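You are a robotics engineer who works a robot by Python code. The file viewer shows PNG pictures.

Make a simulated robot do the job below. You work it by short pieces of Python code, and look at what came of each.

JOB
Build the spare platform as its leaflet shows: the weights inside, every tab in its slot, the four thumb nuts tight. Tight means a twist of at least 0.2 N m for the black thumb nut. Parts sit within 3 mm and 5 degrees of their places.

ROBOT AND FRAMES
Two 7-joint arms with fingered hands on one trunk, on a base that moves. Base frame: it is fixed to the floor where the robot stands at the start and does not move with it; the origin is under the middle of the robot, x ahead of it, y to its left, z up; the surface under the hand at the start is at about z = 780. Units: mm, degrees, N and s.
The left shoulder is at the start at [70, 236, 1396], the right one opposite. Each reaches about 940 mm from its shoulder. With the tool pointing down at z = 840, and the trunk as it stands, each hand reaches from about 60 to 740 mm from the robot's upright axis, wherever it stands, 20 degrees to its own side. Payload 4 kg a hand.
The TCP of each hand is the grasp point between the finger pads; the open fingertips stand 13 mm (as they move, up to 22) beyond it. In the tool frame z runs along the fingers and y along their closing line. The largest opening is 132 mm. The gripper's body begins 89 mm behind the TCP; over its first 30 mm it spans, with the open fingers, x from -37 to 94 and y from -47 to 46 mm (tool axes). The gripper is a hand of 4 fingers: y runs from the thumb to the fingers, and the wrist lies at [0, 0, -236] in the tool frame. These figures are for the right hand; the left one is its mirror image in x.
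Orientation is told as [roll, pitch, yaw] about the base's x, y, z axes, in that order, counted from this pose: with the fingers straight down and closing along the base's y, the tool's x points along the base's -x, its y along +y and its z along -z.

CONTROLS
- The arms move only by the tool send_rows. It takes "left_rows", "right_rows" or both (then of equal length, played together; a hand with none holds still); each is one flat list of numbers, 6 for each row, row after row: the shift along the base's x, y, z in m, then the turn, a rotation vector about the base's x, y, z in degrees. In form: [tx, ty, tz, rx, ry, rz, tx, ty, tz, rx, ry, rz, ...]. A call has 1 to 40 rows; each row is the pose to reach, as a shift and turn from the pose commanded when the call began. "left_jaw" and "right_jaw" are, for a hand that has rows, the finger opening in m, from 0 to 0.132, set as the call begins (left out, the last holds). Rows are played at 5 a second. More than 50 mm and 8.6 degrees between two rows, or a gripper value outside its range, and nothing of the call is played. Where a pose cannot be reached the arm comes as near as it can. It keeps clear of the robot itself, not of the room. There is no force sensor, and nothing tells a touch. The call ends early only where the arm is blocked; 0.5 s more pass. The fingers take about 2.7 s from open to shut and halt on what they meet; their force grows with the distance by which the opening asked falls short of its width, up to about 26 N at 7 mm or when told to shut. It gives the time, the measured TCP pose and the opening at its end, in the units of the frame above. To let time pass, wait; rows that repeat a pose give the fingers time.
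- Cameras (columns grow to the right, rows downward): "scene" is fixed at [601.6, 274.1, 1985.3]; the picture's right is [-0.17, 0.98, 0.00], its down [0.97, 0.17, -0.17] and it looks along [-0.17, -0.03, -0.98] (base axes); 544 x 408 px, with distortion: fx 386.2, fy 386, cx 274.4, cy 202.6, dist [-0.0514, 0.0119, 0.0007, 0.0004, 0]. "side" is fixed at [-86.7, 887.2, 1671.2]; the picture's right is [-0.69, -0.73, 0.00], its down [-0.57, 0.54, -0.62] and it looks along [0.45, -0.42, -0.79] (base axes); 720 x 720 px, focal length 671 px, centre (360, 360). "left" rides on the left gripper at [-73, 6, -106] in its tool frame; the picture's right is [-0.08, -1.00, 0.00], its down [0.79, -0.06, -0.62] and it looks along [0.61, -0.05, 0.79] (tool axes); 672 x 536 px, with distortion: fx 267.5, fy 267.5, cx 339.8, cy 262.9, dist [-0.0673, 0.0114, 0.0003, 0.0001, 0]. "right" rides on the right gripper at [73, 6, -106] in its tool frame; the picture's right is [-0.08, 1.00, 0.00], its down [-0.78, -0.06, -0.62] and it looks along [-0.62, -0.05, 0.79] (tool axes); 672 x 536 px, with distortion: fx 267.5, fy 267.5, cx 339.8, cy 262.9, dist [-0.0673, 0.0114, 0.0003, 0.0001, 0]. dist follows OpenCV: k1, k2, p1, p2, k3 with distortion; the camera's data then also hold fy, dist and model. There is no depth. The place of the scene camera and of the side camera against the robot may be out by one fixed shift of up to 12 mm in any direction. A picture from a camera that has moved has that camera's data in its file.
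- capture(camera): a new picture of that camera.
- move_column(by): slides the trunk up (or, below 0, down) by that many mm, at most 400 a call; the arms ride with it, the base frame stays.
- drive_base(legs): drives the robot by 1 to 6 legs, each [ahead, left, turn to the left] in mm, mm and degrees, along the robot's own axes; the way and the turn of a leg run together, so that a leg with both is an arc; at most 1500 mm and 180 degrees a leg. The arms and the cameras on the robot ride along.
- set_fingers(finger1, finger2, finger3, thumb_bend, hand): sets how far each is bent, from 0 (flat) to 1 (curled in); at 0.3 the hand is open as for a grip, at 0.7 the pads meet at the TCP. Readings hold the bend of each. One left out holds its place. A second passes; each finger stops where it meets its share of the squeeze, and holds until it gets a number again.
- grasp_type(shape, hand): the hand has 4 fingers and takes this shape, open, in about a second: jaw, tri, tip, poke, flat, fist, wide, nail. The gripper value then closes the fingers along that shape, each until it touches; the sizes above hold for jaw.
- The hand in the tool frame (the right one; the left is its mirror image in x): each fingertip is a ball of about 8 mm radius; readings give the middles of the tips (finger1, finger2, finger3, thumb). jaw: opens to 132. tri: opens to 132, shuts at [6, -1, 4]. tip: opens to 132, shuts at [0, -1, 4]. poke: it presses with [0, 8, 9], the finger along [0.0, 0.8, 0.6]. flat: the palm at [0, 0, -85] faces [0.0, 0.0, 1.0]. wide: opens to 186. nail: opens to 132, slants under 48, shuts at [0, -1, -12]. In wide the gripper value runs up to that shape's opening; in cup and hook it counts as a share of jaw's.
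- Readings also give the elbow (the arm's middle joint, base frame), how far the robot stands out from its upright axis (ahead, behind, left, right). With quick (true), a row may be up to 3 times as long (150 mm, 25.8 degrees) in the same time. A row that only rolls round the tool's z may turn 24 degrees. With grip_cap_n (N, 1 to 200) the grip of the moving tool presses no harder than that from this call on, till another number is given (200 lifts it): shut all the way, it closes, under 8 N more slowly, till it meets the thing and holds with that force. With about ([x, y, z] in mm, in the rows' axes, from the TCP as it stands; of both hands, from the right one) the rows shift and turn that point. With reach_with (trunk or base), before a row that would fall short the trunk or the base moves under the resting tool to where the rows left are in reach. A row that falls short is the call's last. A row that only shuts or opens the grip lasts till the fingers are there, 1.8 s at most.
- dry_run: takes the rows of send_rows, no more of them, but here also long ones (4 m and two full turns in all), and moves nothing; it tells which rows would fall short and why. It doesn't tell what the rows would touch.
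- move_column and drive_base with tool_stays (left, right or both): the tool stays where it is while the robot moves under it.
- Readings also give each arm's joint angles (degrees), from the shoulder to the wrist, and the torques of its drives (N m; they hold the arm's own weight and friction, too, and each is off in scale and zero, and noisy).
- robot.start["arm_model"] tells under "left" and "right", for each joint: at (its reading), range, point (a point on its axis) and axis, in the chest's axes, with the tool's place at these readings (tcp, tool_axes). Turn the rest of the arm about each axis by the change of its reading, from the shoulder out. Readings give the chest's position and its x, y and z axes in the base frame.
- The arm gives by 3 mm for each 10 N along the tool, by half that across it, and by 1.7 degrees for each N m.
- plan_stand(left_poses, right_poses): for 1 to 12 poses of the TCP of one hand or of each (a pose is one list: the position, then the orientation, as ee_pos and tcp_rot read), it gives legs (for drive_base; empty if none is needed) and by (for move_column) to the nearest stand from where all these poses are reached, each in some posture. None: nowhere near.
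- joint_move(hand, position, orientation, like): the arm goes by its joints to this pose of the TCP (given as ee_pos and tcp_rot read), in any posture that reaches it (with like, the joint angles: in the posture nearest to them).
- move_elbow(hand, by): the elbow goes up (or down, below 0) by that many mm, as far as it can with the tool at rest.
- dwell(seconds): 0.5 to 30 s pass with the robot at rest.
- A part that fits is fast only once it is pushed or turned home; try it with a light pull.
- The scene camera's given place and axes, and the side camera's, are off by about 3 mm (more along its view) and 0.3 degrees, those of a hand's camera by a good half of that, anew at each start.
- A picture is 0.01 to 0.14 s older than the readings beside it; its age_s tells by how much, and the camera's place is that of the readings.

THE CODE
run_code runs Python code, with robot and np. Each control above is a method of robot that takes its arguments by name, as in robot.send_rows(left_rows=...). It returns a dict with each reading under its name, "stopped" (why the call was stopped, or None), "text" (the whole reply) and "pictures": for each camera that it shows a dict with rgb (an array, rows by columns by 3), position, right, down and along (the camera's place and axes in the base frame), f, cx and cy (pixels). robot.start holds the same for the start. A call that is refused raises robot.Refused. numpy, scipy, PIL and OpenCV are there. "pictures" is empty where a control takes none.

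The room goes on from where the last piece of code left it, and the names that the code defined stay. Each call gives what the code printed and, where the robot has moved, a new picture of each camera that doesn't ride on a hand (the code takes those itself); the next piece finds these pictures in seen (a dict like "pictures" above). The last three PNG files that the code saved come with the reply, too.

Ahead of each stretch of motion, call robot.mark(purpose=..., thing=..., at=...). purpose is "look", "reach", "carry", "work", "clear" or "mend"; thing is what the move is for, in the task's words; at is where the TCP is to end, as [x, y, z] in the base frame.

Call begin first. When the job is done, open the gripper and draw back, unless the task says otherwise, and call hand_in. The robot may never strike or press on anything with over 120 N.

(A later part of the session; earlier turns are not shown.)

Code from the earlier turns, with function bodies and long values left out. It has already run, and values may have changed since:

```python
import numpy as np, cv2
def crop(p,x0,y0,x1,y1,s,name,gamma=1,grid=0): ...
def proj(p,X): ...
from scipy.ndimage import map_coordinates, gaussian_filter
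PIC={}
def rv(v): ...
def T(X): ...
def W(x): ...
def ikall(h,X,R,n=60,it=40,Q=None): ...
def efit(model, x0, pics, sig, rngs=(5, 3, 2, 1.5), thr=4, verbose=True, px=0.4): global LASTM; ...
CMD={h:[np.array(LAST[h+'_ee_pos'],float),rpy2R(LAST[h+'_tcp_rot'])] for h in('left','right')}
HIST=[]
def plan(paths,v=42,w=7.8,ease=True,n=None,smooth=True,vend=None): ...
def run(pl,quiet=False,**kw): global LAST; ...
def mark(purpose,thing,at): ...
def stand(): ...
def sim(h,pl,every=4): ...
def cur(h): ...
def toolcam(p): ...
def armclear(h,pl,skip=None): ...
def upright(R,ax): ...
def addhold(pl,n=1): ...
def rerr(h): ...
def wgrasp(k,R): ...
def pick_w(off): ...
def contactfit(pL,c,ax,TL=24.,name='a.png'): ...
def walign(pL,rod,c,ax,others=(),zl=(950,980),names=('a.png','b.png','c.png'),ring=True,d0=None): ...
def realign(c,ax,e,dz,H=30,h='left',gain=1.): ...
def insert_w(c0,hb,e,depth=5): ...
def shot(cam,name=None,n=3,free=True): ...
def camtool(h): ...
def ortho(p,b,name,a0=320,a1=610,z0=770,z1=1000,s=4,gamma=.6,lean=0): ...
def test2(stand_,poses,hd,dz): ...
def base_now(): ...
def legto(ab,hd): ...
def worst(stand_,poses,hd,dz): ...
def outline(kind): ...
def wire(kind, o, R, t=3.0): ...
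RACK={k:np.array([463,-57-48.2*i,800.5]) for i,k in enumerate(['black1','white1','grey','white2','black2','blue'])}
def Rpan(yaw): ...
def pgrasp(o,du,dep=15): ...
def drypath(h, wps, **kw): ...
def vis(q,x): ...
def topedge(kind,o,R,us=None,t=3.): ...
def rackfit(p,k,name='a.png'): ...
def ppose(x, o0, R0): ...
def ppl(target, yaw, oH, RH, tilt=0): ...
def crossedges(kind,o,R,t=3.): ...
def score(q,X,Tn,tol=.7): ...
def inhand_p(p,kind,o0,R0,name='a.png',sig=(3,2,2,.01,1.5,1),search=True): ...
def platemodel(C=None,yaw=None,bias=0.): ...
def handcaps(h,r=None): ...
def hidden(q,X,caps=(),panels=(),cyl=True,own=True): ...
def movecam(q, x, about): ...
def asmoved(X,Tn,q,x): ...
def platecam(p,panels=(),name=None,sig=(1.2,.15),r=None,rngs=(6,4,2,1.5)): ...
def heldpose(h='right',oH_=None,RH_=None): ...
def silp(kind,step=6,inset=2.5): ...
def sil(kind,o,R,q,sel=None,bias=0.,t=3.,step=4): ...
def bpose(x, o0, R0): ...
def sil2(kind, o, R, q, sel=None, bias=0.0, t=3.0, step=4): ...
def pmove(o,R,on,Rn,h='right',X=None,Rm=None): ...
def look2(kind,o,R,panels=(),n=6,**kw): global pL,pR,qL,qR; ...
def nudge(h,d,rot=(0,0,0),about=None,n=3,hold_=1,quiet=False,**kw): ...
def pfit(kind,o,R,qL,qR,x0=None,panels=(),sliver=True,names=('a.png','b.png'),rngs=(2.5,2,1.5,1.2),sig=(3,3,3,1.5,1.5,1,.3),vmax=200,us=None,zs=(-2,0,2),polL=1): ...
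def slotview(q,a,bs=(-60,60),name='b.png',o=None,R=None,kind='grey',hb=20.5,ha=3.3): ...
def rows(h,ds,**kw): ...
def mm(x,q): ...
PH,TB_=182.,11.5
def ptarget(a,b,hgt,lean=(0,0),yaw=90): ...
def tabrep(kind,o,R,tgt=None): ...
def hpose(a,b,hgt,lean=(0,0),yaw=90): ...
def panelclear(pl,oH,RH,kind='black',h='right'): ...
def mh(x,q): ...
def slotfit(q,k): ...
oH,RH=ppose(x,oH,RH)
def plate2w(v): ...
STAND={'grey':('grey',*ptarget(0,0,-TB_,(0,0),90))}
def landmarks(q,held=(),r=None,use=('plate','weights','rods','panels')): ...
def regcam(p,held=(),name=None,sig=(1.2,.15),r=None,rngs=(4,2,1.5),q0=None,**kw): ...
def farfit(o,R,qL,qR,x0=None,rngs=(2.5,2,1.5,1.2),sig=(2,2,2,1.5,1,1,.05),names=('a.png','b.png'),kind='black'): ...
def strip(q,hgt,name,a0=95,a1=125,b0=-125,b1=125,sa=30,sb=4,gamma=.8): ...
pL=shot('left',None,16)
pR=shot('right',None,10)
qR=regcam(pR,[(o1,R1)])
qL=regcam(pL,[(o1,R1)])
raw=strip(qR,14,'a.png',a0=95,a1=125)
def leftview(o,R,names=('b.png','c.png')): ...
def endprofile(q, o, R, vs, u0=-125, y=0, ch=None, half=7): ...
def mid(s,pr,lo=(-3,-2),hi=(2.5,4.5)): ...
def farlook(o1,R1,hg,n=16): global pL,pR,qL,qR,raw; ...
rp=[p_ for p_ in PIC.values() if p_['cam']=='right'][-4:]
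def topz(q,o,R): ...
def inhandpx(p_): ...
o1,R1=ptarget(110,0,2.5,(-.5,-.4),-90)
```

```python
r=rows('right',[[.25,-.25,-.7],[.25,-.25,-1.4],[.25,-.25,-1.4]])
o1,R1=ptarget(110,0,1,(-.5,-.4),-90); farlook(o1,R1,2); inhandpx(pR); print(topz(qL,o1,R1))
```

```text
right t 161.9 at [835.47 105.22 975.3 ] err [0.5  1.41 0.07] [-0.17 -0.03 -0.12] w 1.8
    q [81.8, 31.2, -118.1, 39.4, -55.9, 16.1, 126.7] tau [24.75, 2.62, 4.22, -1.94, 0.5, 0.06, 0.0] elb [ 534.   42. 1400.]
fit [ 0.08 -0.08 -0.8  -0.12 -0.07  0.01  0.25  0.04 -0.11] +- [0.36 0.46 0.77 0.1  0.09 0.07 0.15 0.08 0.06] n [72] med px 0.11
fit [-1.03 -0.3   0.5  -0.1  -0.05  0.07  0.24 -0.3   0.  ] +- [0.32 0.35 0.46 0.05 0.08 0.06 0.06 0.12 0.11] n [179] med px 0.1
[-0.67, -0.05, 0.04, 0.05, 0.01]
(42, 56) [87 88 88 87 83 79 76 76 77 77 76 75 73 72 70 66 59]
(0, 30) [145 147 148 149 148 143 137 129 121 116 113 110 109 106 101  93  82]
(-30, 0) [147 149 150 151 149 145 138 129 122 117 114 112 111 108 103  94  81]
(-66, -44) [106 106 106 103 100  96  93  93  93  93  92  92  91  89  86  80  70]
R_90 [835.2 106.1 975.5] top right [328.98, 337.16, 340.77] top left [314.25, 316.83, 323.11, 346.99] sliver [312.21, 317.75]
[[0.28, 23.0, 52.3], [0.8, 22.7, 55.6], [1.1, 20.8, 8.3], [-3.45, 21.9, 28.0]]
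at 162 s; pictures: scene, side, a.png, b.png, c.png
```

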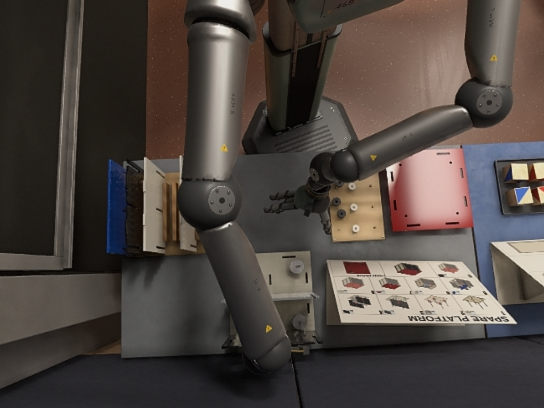

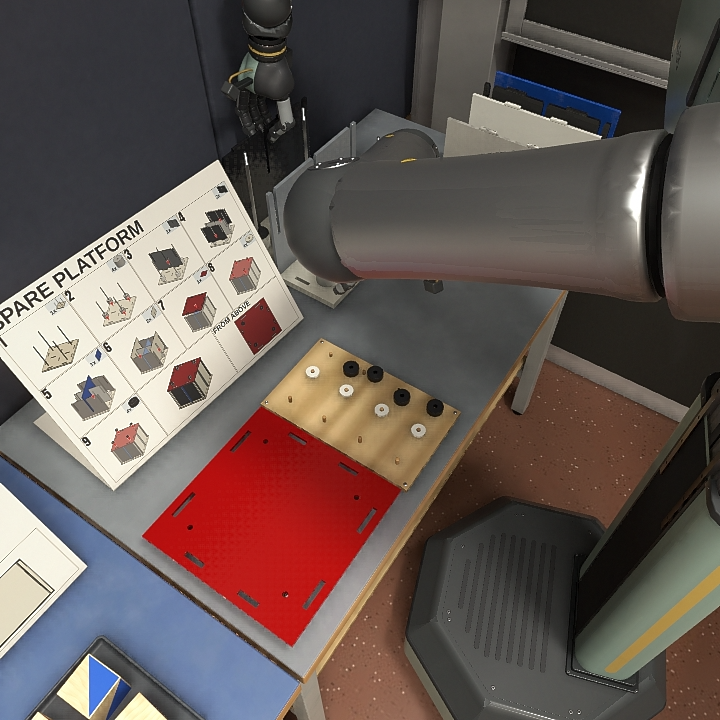

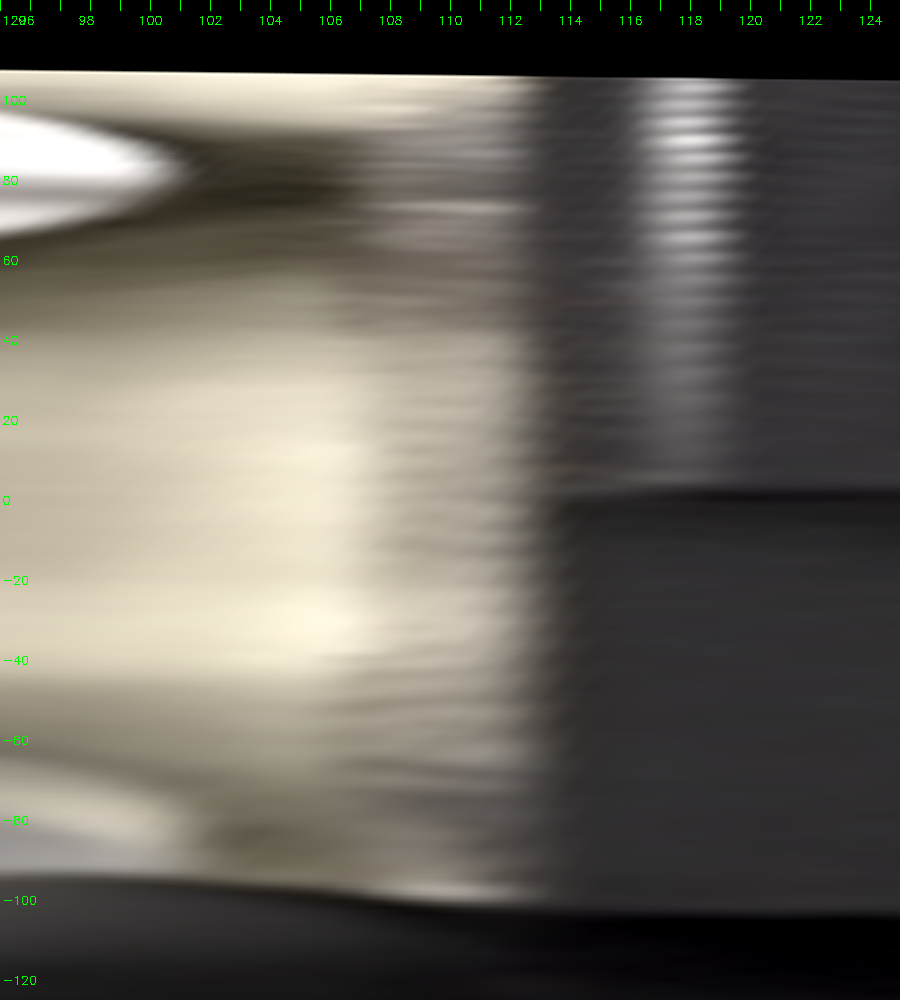

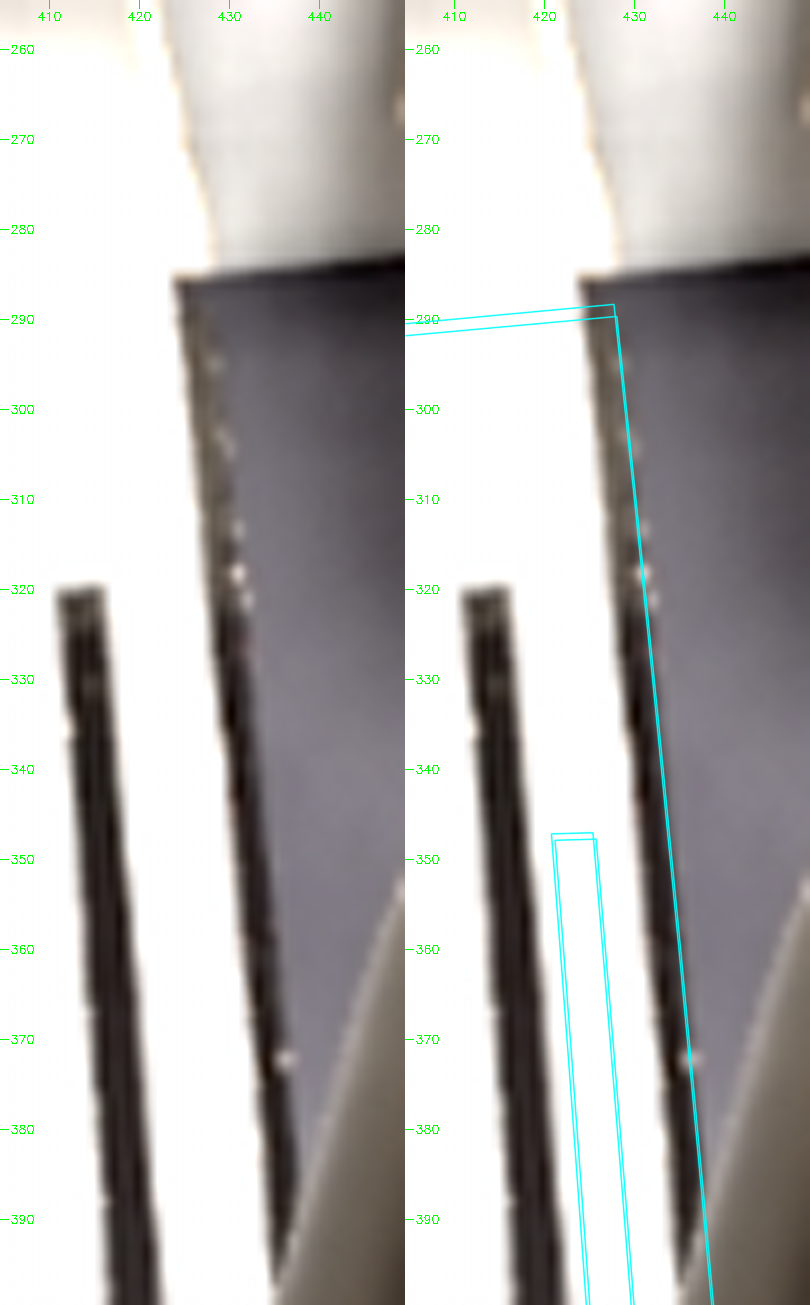

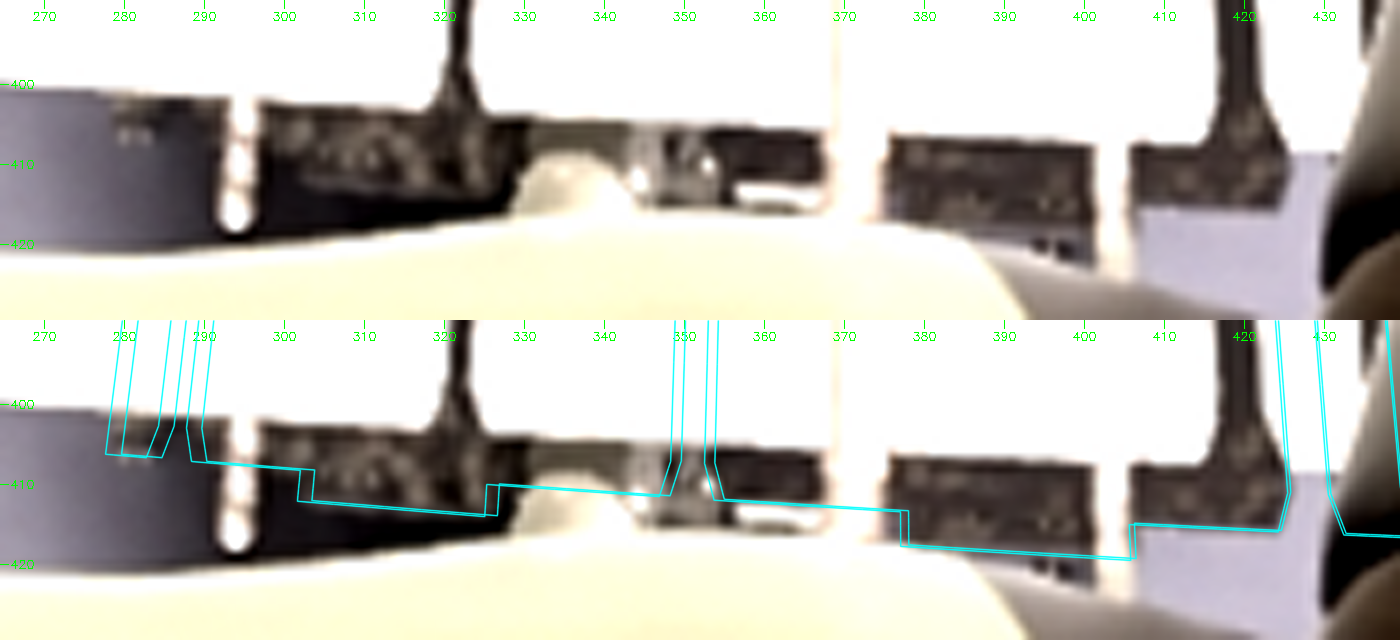

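```python
mark('work','black panel',cur('right')+[0,0,-14])
r=rows('right',[[-.05,-.1,-.6],[-.05,-.1,-1.3],[-.05,-.1,-2.2],[-.05,-.1,-3.2],[-.05,-.1,-4.4],[-.05,-.1,-4.4]])
o1,R1=ptarget(110,0,-3.2,(-.5,-.4),-90); farlook(o1,R1,2); inhandpx(pR); print(topz(qL,o1,R1))
```

```text
right t 163.2 at [834.62 105.51 971.1 ] err [-0.31  1.81  0.27] [-0.17 -0.03 -0.12] w 1.8
    q [81.2, 30.8, -118.1, 38.8, -55.6, 16.2, 126.6] tau [25.48, 3.23, 5.01, -1.7, 0.41, 0.01, 0.03] elb [ 531.   41. 1395.]
fit [-0.43 -0.12 -0.49 -0.12 -0.02  0.02  0.25  0.02 -0.11] +- [0.34 0.45 0.71 0.1  0.09 0.07 0.15 0.08 0.06] n [73] med px 0.1
fit [-0.94 -0.29  0.49 -0.11 -0.05  0.06  0.24 -0.3   0.01] +- [0.32 0.36 0.46 0.05 0.08 0.06 0.07 0.13 0.12] n [178] med px 0.11
[-1.6, 0.19, 0.09, 0.41, 0.27]
(42, 56) [86 88 89 89 87 85 82 79 77 75 74 73 72 69 64 56 48]
(0, 30) [139 140 142 141 138 133 126 119 114 111 109 106 103  98  89  76  62]
(-30, 0) [140 142 143 143 140 134 126 119 114 111 109 108 105  99  89  76  61]
(-66, -44) [106 106 106 105 103 101  99  97  94  91  89  87  85  81  75  65  54]
R_92 [835.3 106.6 970.6] top right [328.8, 336.98, 340.73] top left [313.85, 316.75, 323.08, 347.09] sliver [312.35, 317.94]
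[[-0.44, 20.0, 50.5], [-1.46, 18.7, 31.2], [0.64, 21.7, 8.6], [-2.87, 51.7, 25.3]]
at 163 s; pictures: scene, side, a.png, b.png, c.png
```

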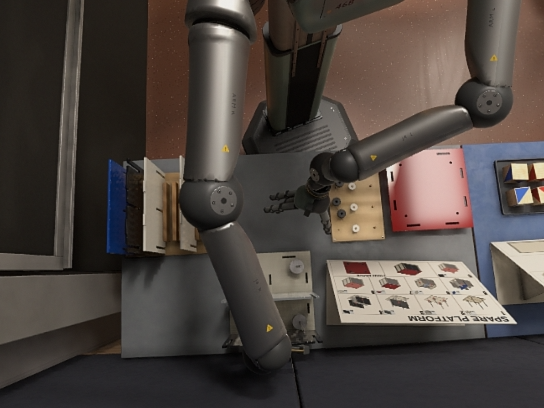

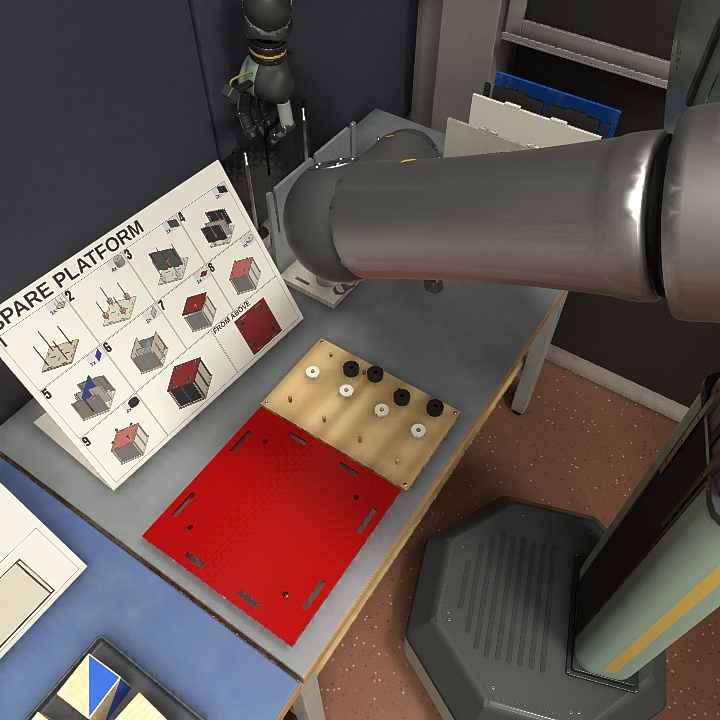

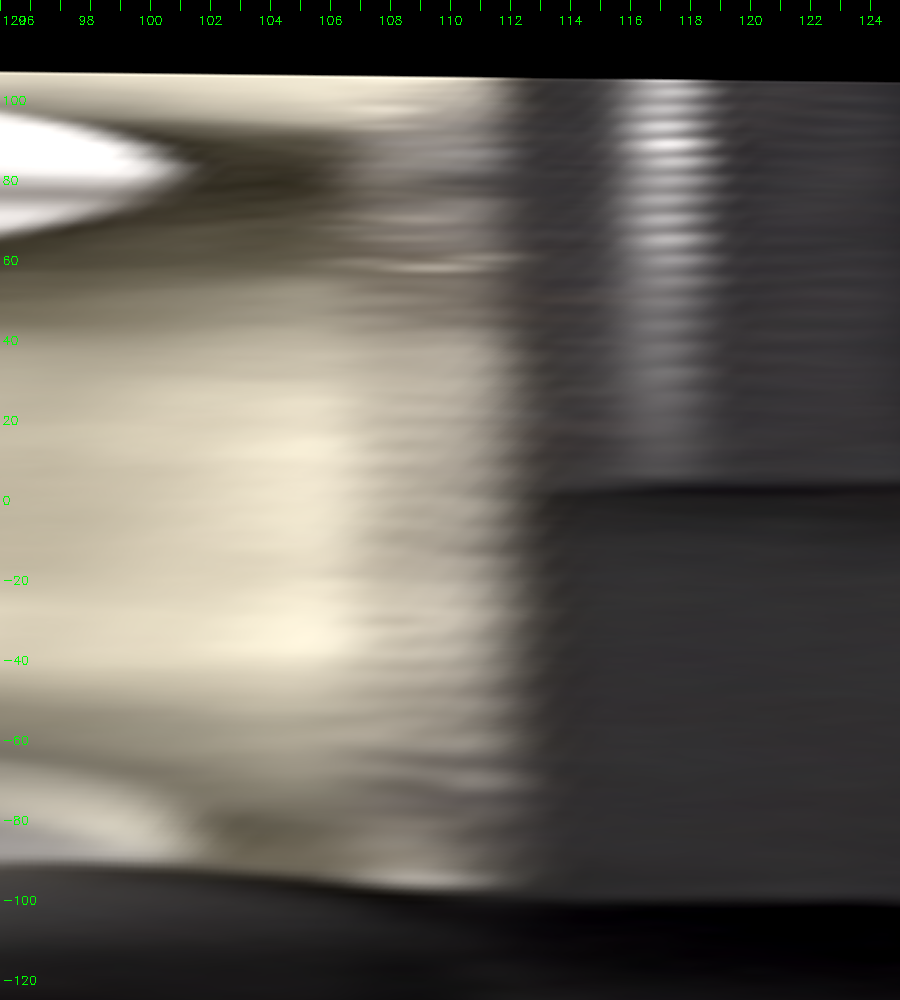

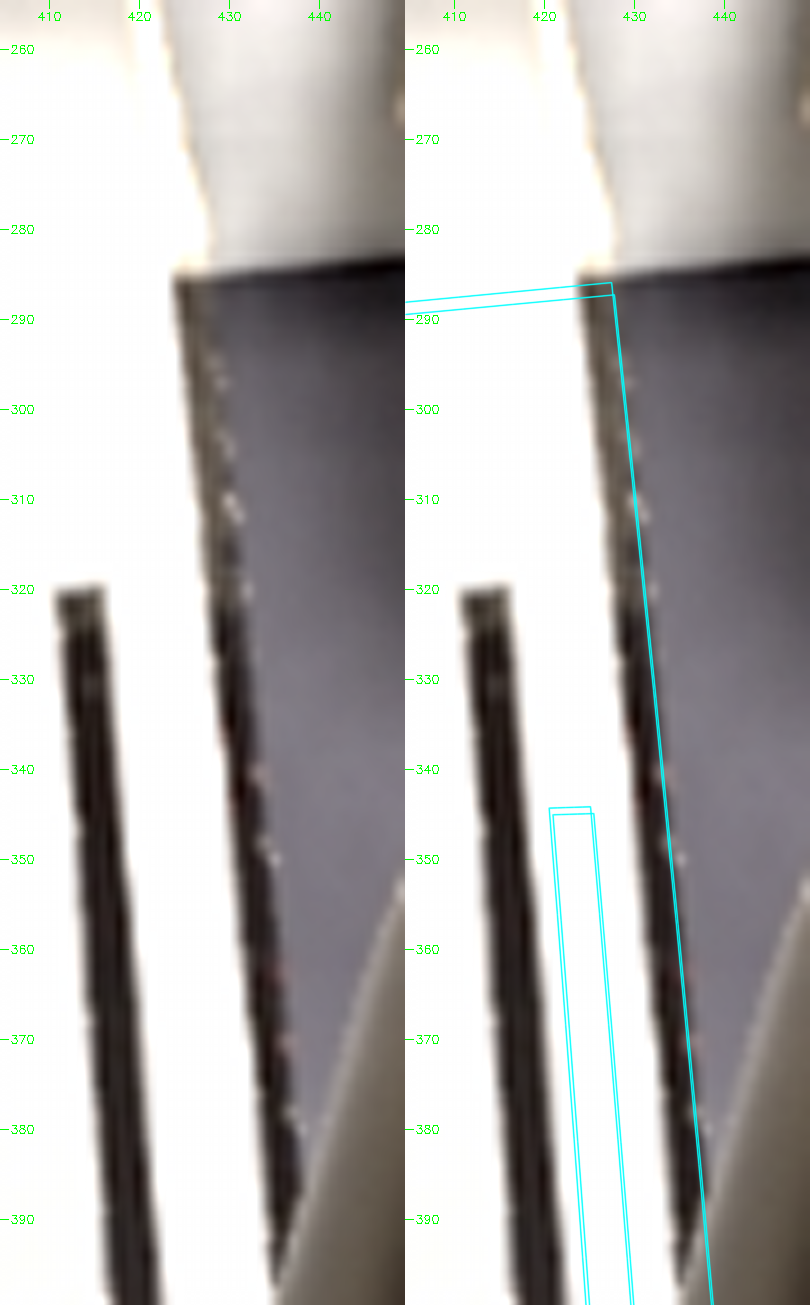

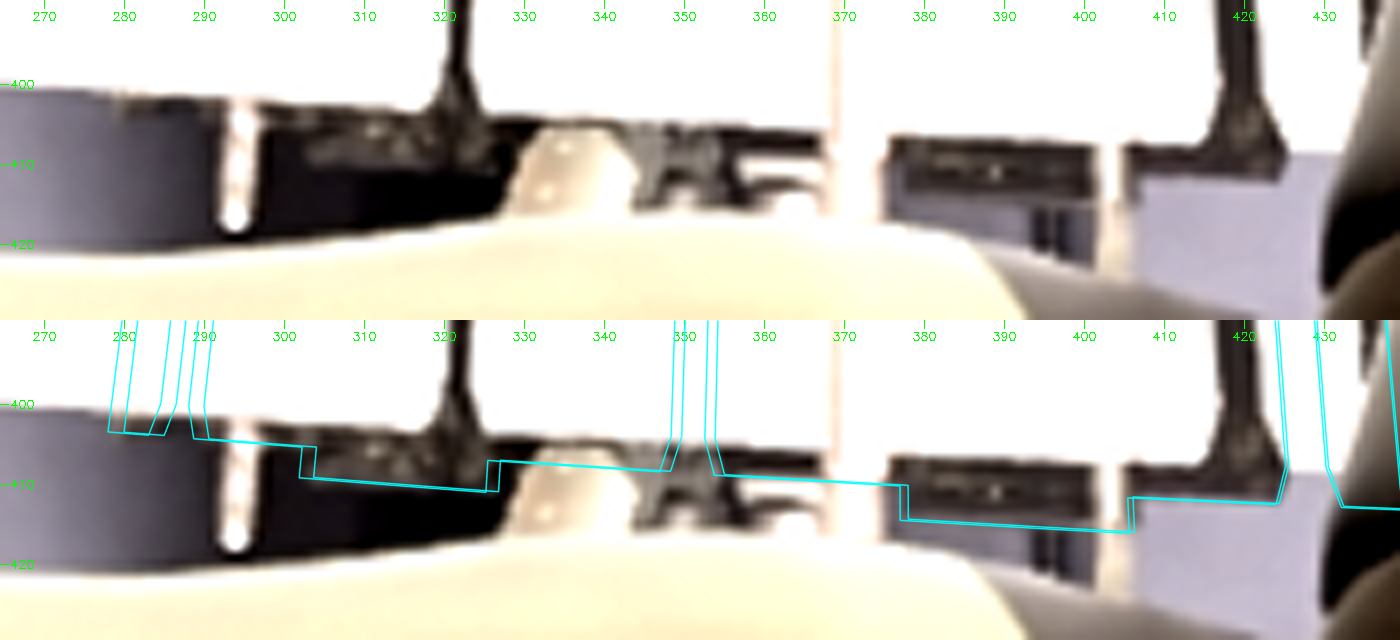

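```python
r=rows('right',[[.2,.1,-2],[.5,.3,-5],[.8,.5,-8],[.9,.6,-9.8],[.9,.6,-9.8]])
o1,R1=ptarget(110,0,-11.5,(0,0),-90); farlook(o1,R1,0); inhandpx(pR); print(topz(qL,o1,R1))
def topfit(q,kind,o,R,us):
    def m(x,q_): return topedge(kind,*ppose(np.array([0,x[0],0,0,0,x[1]]),o,R),us)
    return efit(m,[0,0],[q],[3,1],rngs=(5,3,2,1.5),thr=2)
print(topfit(qR,'black',o1,R1,np.r_[np.linspace(-68,-22,12),np.linspace(30,100,12)]))
```

```text
right t 164.5 at [835.47 105.22 961.9 ] err [-0.35  0.91  0.87] [-0.17 -0.03 -0.12] w 1.9
    q [79.8, 29.1, -118.6, 35.3, -54.8, 17.7, 125.9] tau [24.3, 3.53, 4.58, -1.61, 0.29, -0.06, -0.03] elb [ 531.   53. 1386.]
fit [ 0.61  0.01 -0.25 -0.01 -0.04 -0.02  0.25  0.05 -0.14] +- [0.32 0.39 0.73 0.09 0.09 0.07 0.15 0.08 0.05] n [63] med px 0.12
fit [-0.93 -0.26  0.52 -0.11 -0.05  0.06  0.23 -0.32  0.01] +- [0.31 0.35 0.46 0.05 0.08 0.06 0.06 0.13 0.12] n [176] med px 0.1
[-2.57, -0.5, -0.07, -0.11, 0.02]
(42, 56) [80 82 82 82 81 81 82 84 83 80 76 73 71 71 71 71 72]
(0, 30) [122 123 125 125 125 123 121 119 117 116 115 113 111 109 108 107 106]
(-30, 0) [125 126 127 128 127 125 121 118 116 114 112 112 112 112 112 111 109]
(-66, -44) [102 103 102 101 100  99 100 102 104 104  99  93  87  84  85  89  92]
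R_94 [836.  106.4 962.1] top right [329.9, 338.02, 341.46] top left [306.44, 317.6, 323.75, 347.59] sliver [312.49, 316.3]
[[10.69, 60.5, 58.3], [-2.17, 87.5, 30.0], [-1.65, 63.2, 8.3], [2.08, 96.9, 56.8]]
fit [0.24 0.05] +- [0.04 0.04] n [40] med px 0.32
[0.24 0.05]
at 164 s; pictures: scene, side, a.png, b.png, c.png
```

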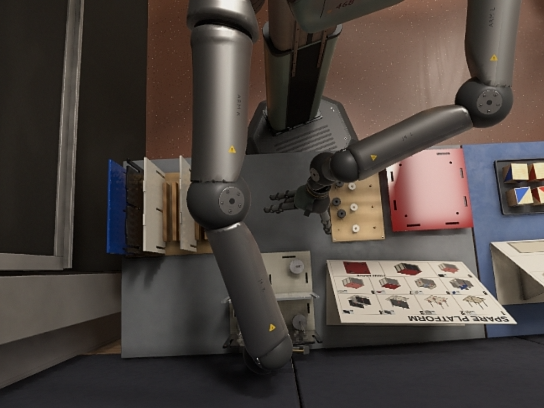

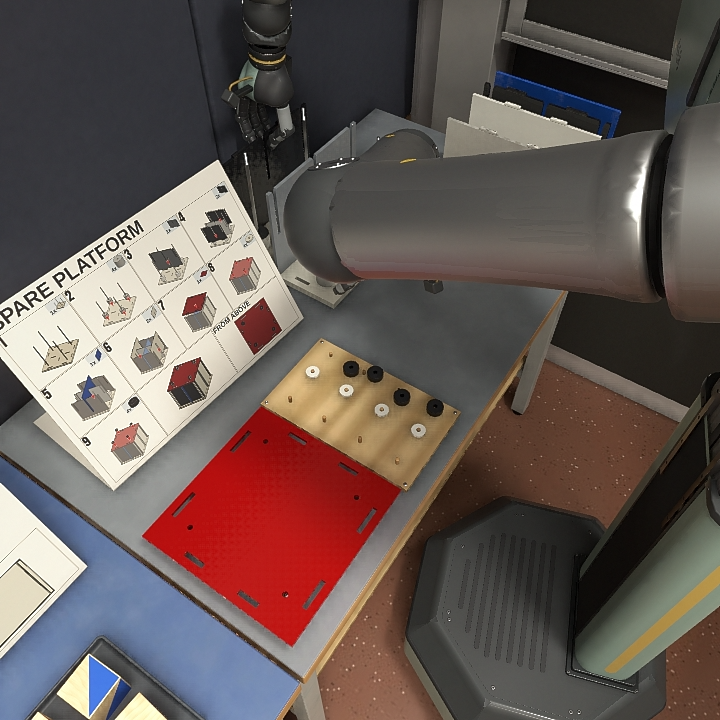

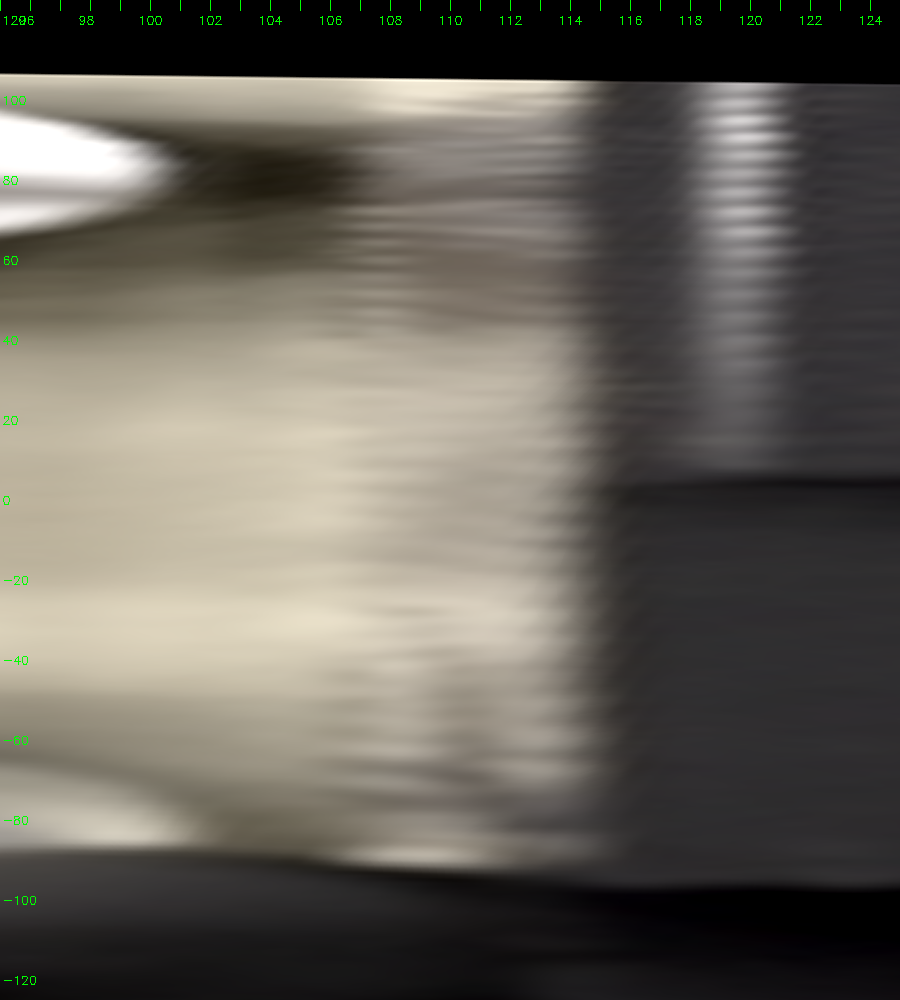

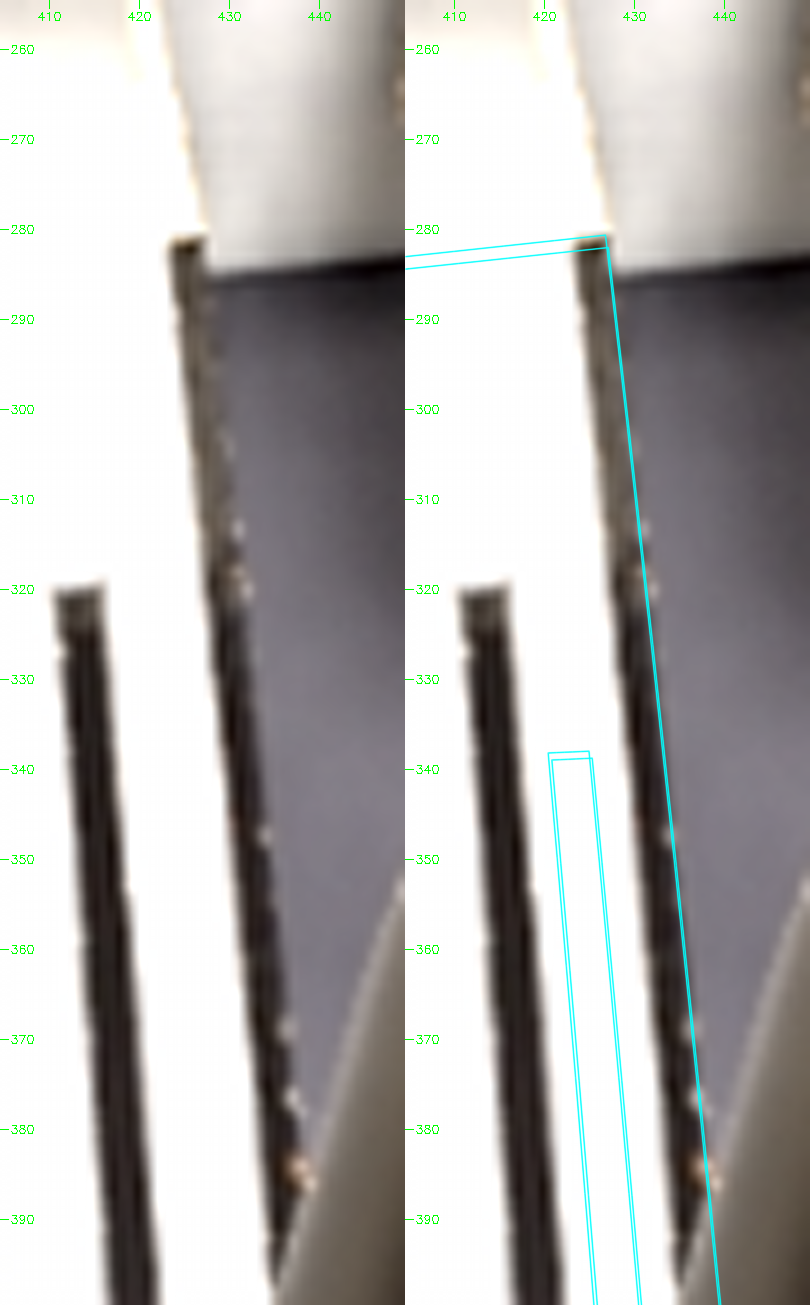

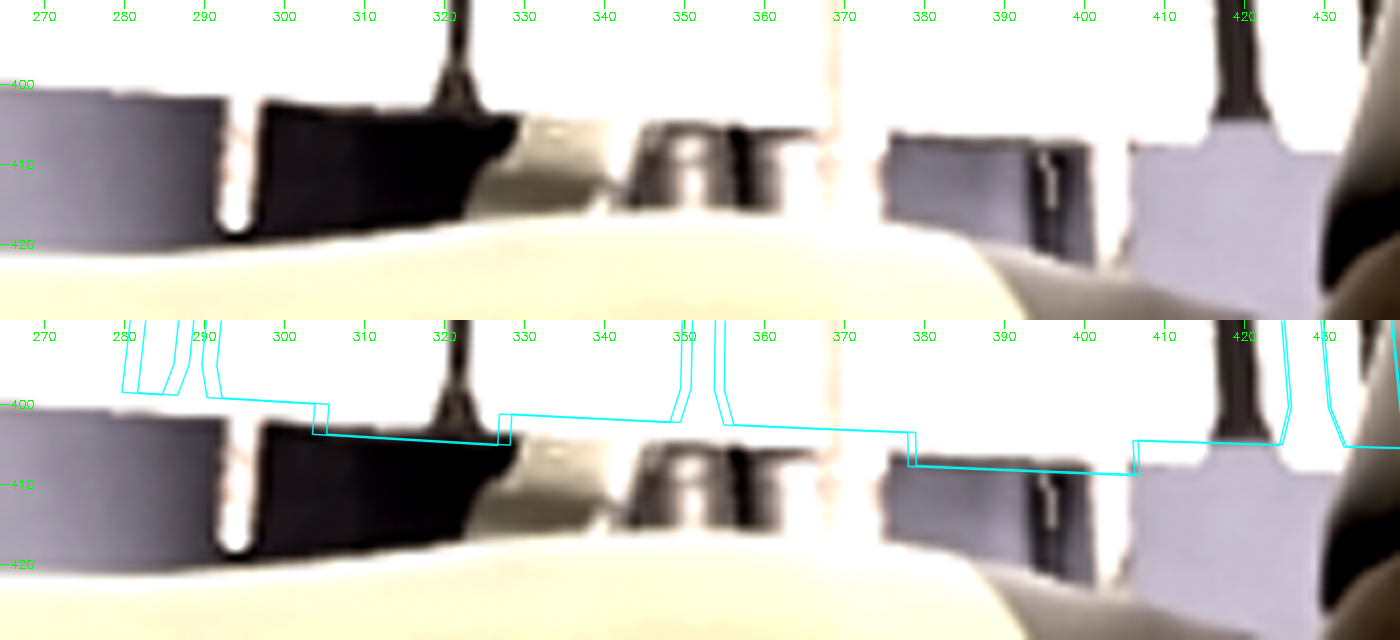

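```python
STAND['far']=('black',*ptarget(110,0,-TB_,(0,0),90))
c0=cur('right'); R0_=CMD['right'][1]
g=pgrasp(RACK['black2']+[0,1.0,0],12.5,17); print(g)
wps=[(c0+[0,0,22],None),(c0+[-2,0,46],None),((770,50,1050),Rpan(-68)),((640,-110,1050),Rpan(-28)),((530,-220,1032),Rpan(-5)),(g+[8,3,46],Rpan(0)),(g+[0,0,38],Rpan(0))]
print(drypath('right',wps,v=36)); pl=plan({'right':wps+[(g,Rpan(0))]},v=36); print(len(pl['right'][0])); sim('right',pl,2); armclear('right',pl)
for k in('white1','white2','black2','blue'):
    gg=pgrasp(RACK[k],12.5,17); Rb,o_=stand()
    Q,err,mar,pts=ikall('right',Rb.T@(W(gg)-o_),Rb.T@Rpan(0),n=200); el=T(pts[:,3]@Rb.T+o_); ok=err<2
    print(k,'elbow b range',el[ok,1].min().round(),el[ok,1].max().round(), 'z',el[ok,2].min().round(),el[ok,2].max().round())
print([ (np.round(T(r_['right_ee_pos'])).tolist(),np.round(T(r_['right_elbow'])).tolist()) for r_,c_ in HIST if T(r_['right_ee_pos'])[1]<-120][-6:])
```

```text
[ 475.5  -247.62  970.09]
every row is in reach
20
0 [836. 104. 974.] [  80.   28. -120.   33.  -55.   20.  125.] 0.0 elb [ 530.   57. 1388.]
2 [ 824.   98. 1025.] [  88.   35. -118.   47.  -60.   16.  121.] 0.0 elb [ 530.   15. 1431.]
4 [ 778.   57. 1049.] [  94.   47. -120.   65.  -62.   12.  110.] 0.0 elb [ 509.  -55. 1462.]
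6 [ 733.    8. 1050.] [  99.   58. -124.   77.  -61.   10.   95.] 0.0 elb [ 475. -113. 1472.]
8 [ 691.  -47. 1050.] [ 104.   68. -128.   84.  -62.    8.   78.] 0.0 elb [ 434. -162. 1475.]
10 [ 648. -101. 1050.] [ 109.   78. -131.   89.  -64.    6.   59.] 0.0 elb [ 387. -202. 1468.]
12 [ 603. -152. 1047.] [ 113.   89. -132.   91.  -69.    3.   40.] 0.0 elb [ 333. -232. 1449.]
14 [ 555. -200. 1038.] [ 114.   99. -129.   91.  -74.   -1.   21.] 0.0 elb [ 280. -249. 1426.]
16 [ 499. -238. 1023.] [ 112.  109. -125.   92.  -76.   -4.    5.] 0.0 elb [ 225. -257. 1406.]
18 [ 475. -248.  982.] [ 112.  111. -132.   91.  -69.   -4.   -0.] 0.0 elb [ 214. -257. 1399.]
19 [ 475. -248.  970.] [ 112.  110. -135.   90.  -66.   -4.   -0.] 0.0 elb [ 219. -256. 1399.]
{'FR': (67, 'hand'), 'FL': (59, 'cam'), 'NR': (129, 'cam'), 'NL': (168, 'cam')} elbow [ 219. -256. 1399.] q [ 112.  110. -135.   90.  -66.   -4.   -0.]
white1 elbow b range -253.0 138.0 z 1115.0 1565.0
white2 elbow b range -258.0 72.0 z 1125.0 1556.0
black2 elbow b range -259.0 20.0 z 1126.0 1546.0
blue elbow b range -258.0 -141.0 z 1324.0 1532.0
[([638.0, -132.0, 1151.0], [405.0, -294.0, 1555.0]), ([637.0, -131.0, 1151.0], [405.0, -296.0, 1554.0]), ([474.0, -150.0, 1007.0], [225.0, -260.0, 1431.0]), ([475.0, -151.0, 971.0], [249.0, -256.0, 1434.0]), ([475.0, -152.0, 971.0], [247.0, -256.0, 1435.0]), ([473.0, -151.0, 1027.0], [217.0, -260.0, 1437.0])]
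at 164 s; pictures: scene, side
```

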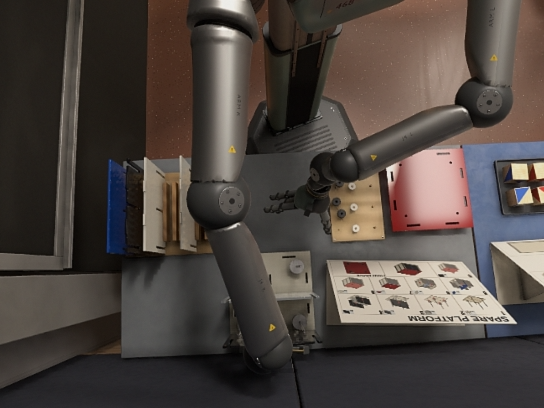

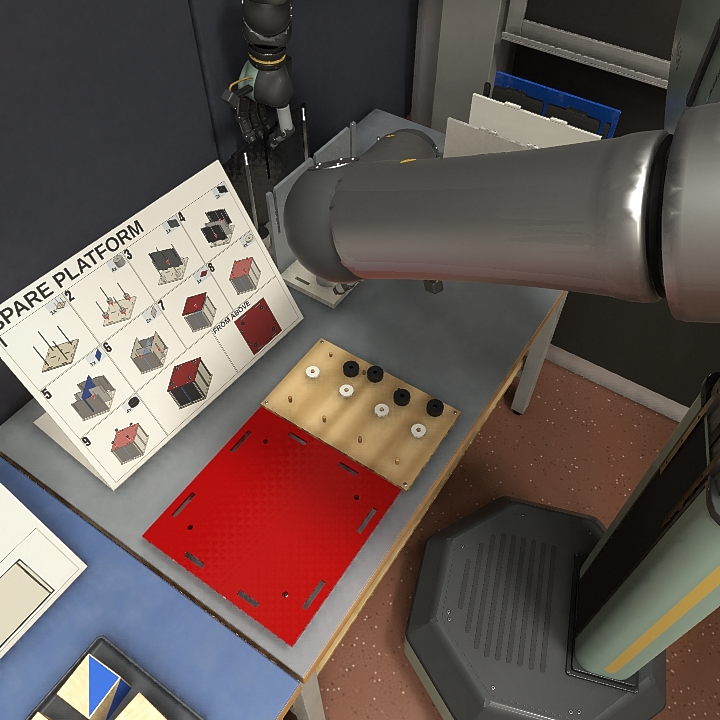

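```python
mark('clear','black panel',c0+[0,0,40])
r=rows('right',[[0,0,1.0],[0,0,1.5],[0,0,2.5]],right_jaw=0.016)
mark('reach','black panel',g)
r=run(addhold(plan({'right':wps},v=36),1))
p=shot('right',None,6); x=rackfit(p,'black2'); pL=shot('left',None,6); crop(pL,200,200,480,430,4,'b.png',.7,20)
```

```text
right t 165.5 at [836.24 105.45 964.6 ] err [0.42 1.15 1.07] [-0.07 -0.03 -0.12] w 12.9
    q [80.1, 29.7, -118.2, 36.4, -55.0, 17.0, 126.0] tau [23.4, 4.03, 4.31, -0.92, 0.23, -0.06, -0.01] elb [ 527.   46. 1389.]
right t 170.6 at [ 473.59 -245.01 1009.2 ] err [-1.91  2.61  1.11] [ 0.   0.1 -0.2] w 17.3
    q [95.7, 110.6, -118.2, 95.8, -67.0, -0.4, 4.0] tau [1.97, -0.71, 7.32, 1.4, 0.0, 0.18, 0.02] elb [ 211. -262. 1435.]
rack fit [ 1.93 -0.01  2.61] 229.03483231667036
at 171 s; pictures: scene, side, a.png, b.png
```

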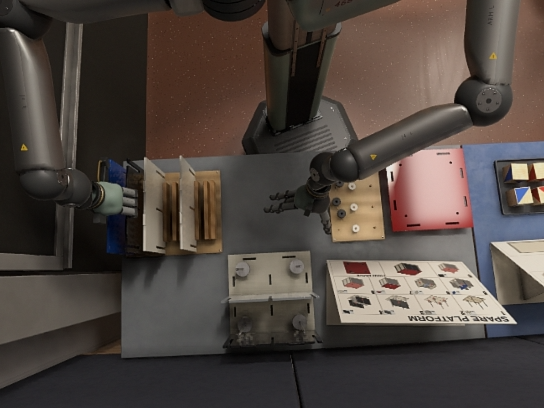

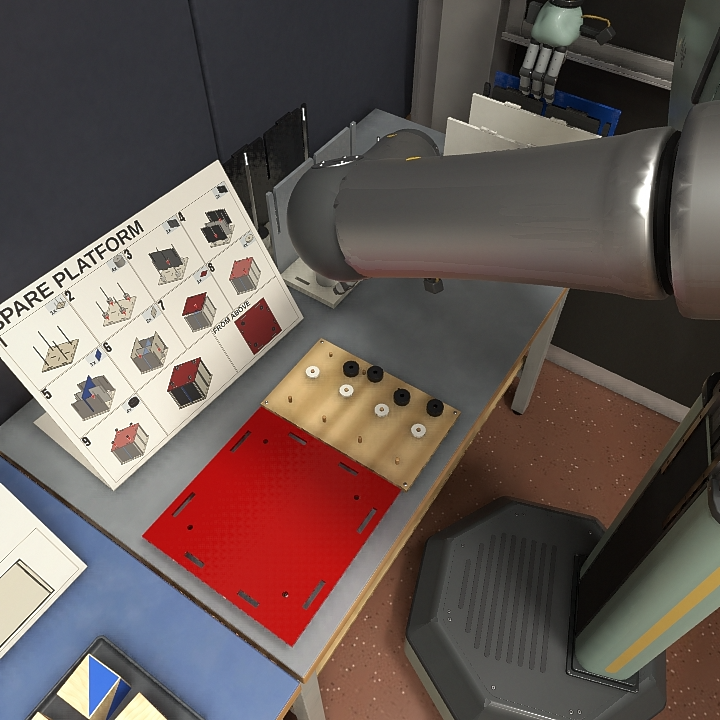

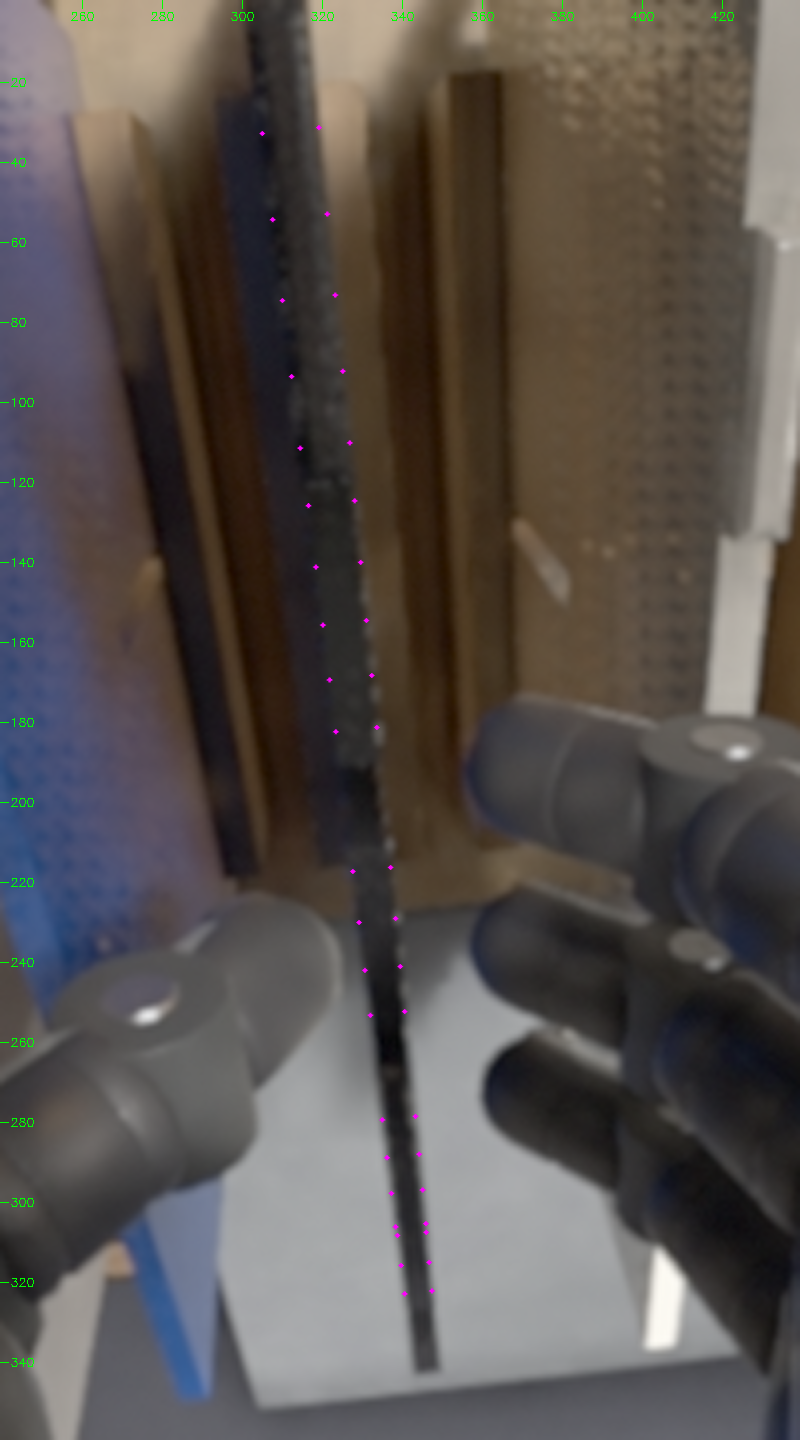

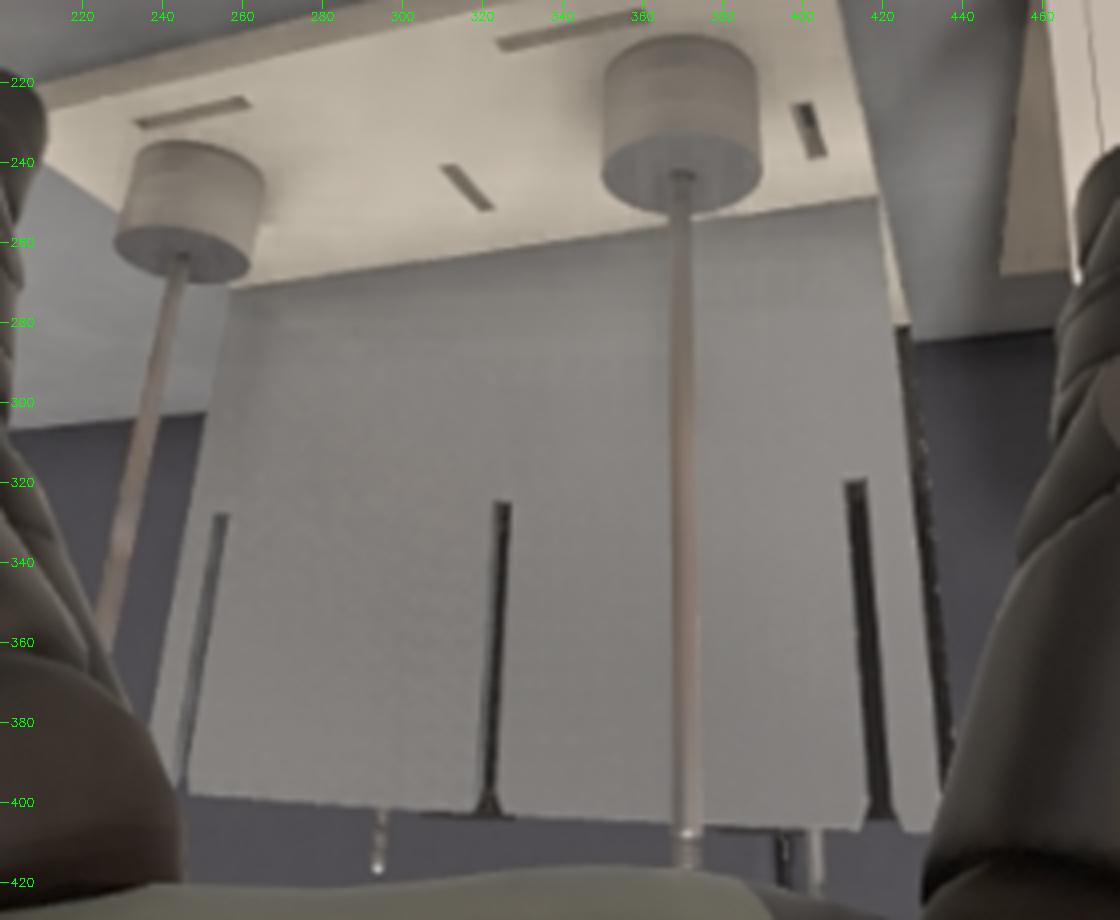

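```python
g=pgrasp(RACK['black2']+[0,1.4,0],13,17)
mark('reach','black panel',g)
r=run(addhold(plan({'right':[(g,Rpan(0))]},n=4),1))
r=rows('right',[[0,-.4,0],[0,-.8,0],[0,-.8,0],[0,-.8,0]],right_jaw=0)
print(r['right_fingertips'],r['chest position'])
p=shot('right',None,4); crop(p,0,0,672,536,2,'a.png',.6)
c0=cur('right')
oH=np.array([8.,-15.7,169.9]); RH=rv([1.0,0,0]).T@RH if False else RH
print(oH,RH)
```

```text
right t 171.8 at [ 476.97 -245.47  970.9 ] err [0.97 1.75 0.81] [-0.  -0.  -0.2] w 17.3
    q [94.7, 106.7, -125.8, 92.5, -58.3, 1.2, 4.6] tau [1.84, 0.81, 6.73, 1.02, 0.05, 0.24, -0.01] elb [ 231. -258. 1434.]
right t 173.6 at [ 475.34 -246.33  969.6 ] err [-0.66  1.69 -0.49] [-0.  -0.  -0.3] w 2.9
    q [94.7, 106.8, -126.0, 92.4, -58.1, 1.3, 4.5] tau [1.53, -0.15, 6.25, 1.72, -0.36, 0.12, -0.06] elb [ 231. -258. 1434.]
[[22.9, 6.5, 4.4], [0.8, 7.2, 5.2], [-22.7, 6.8, 3.8], [0.7, -10.9, 3.2]] [-11.0, 290.1, 1458.0]
[  8.  -15.7 169.9] [[-1.    0.01  0.02]
 [ 0.01  1.    0.09]
 [-0.02  0.09 -1.  ]]
at 174 s; pictures: scene, side, a.png
```

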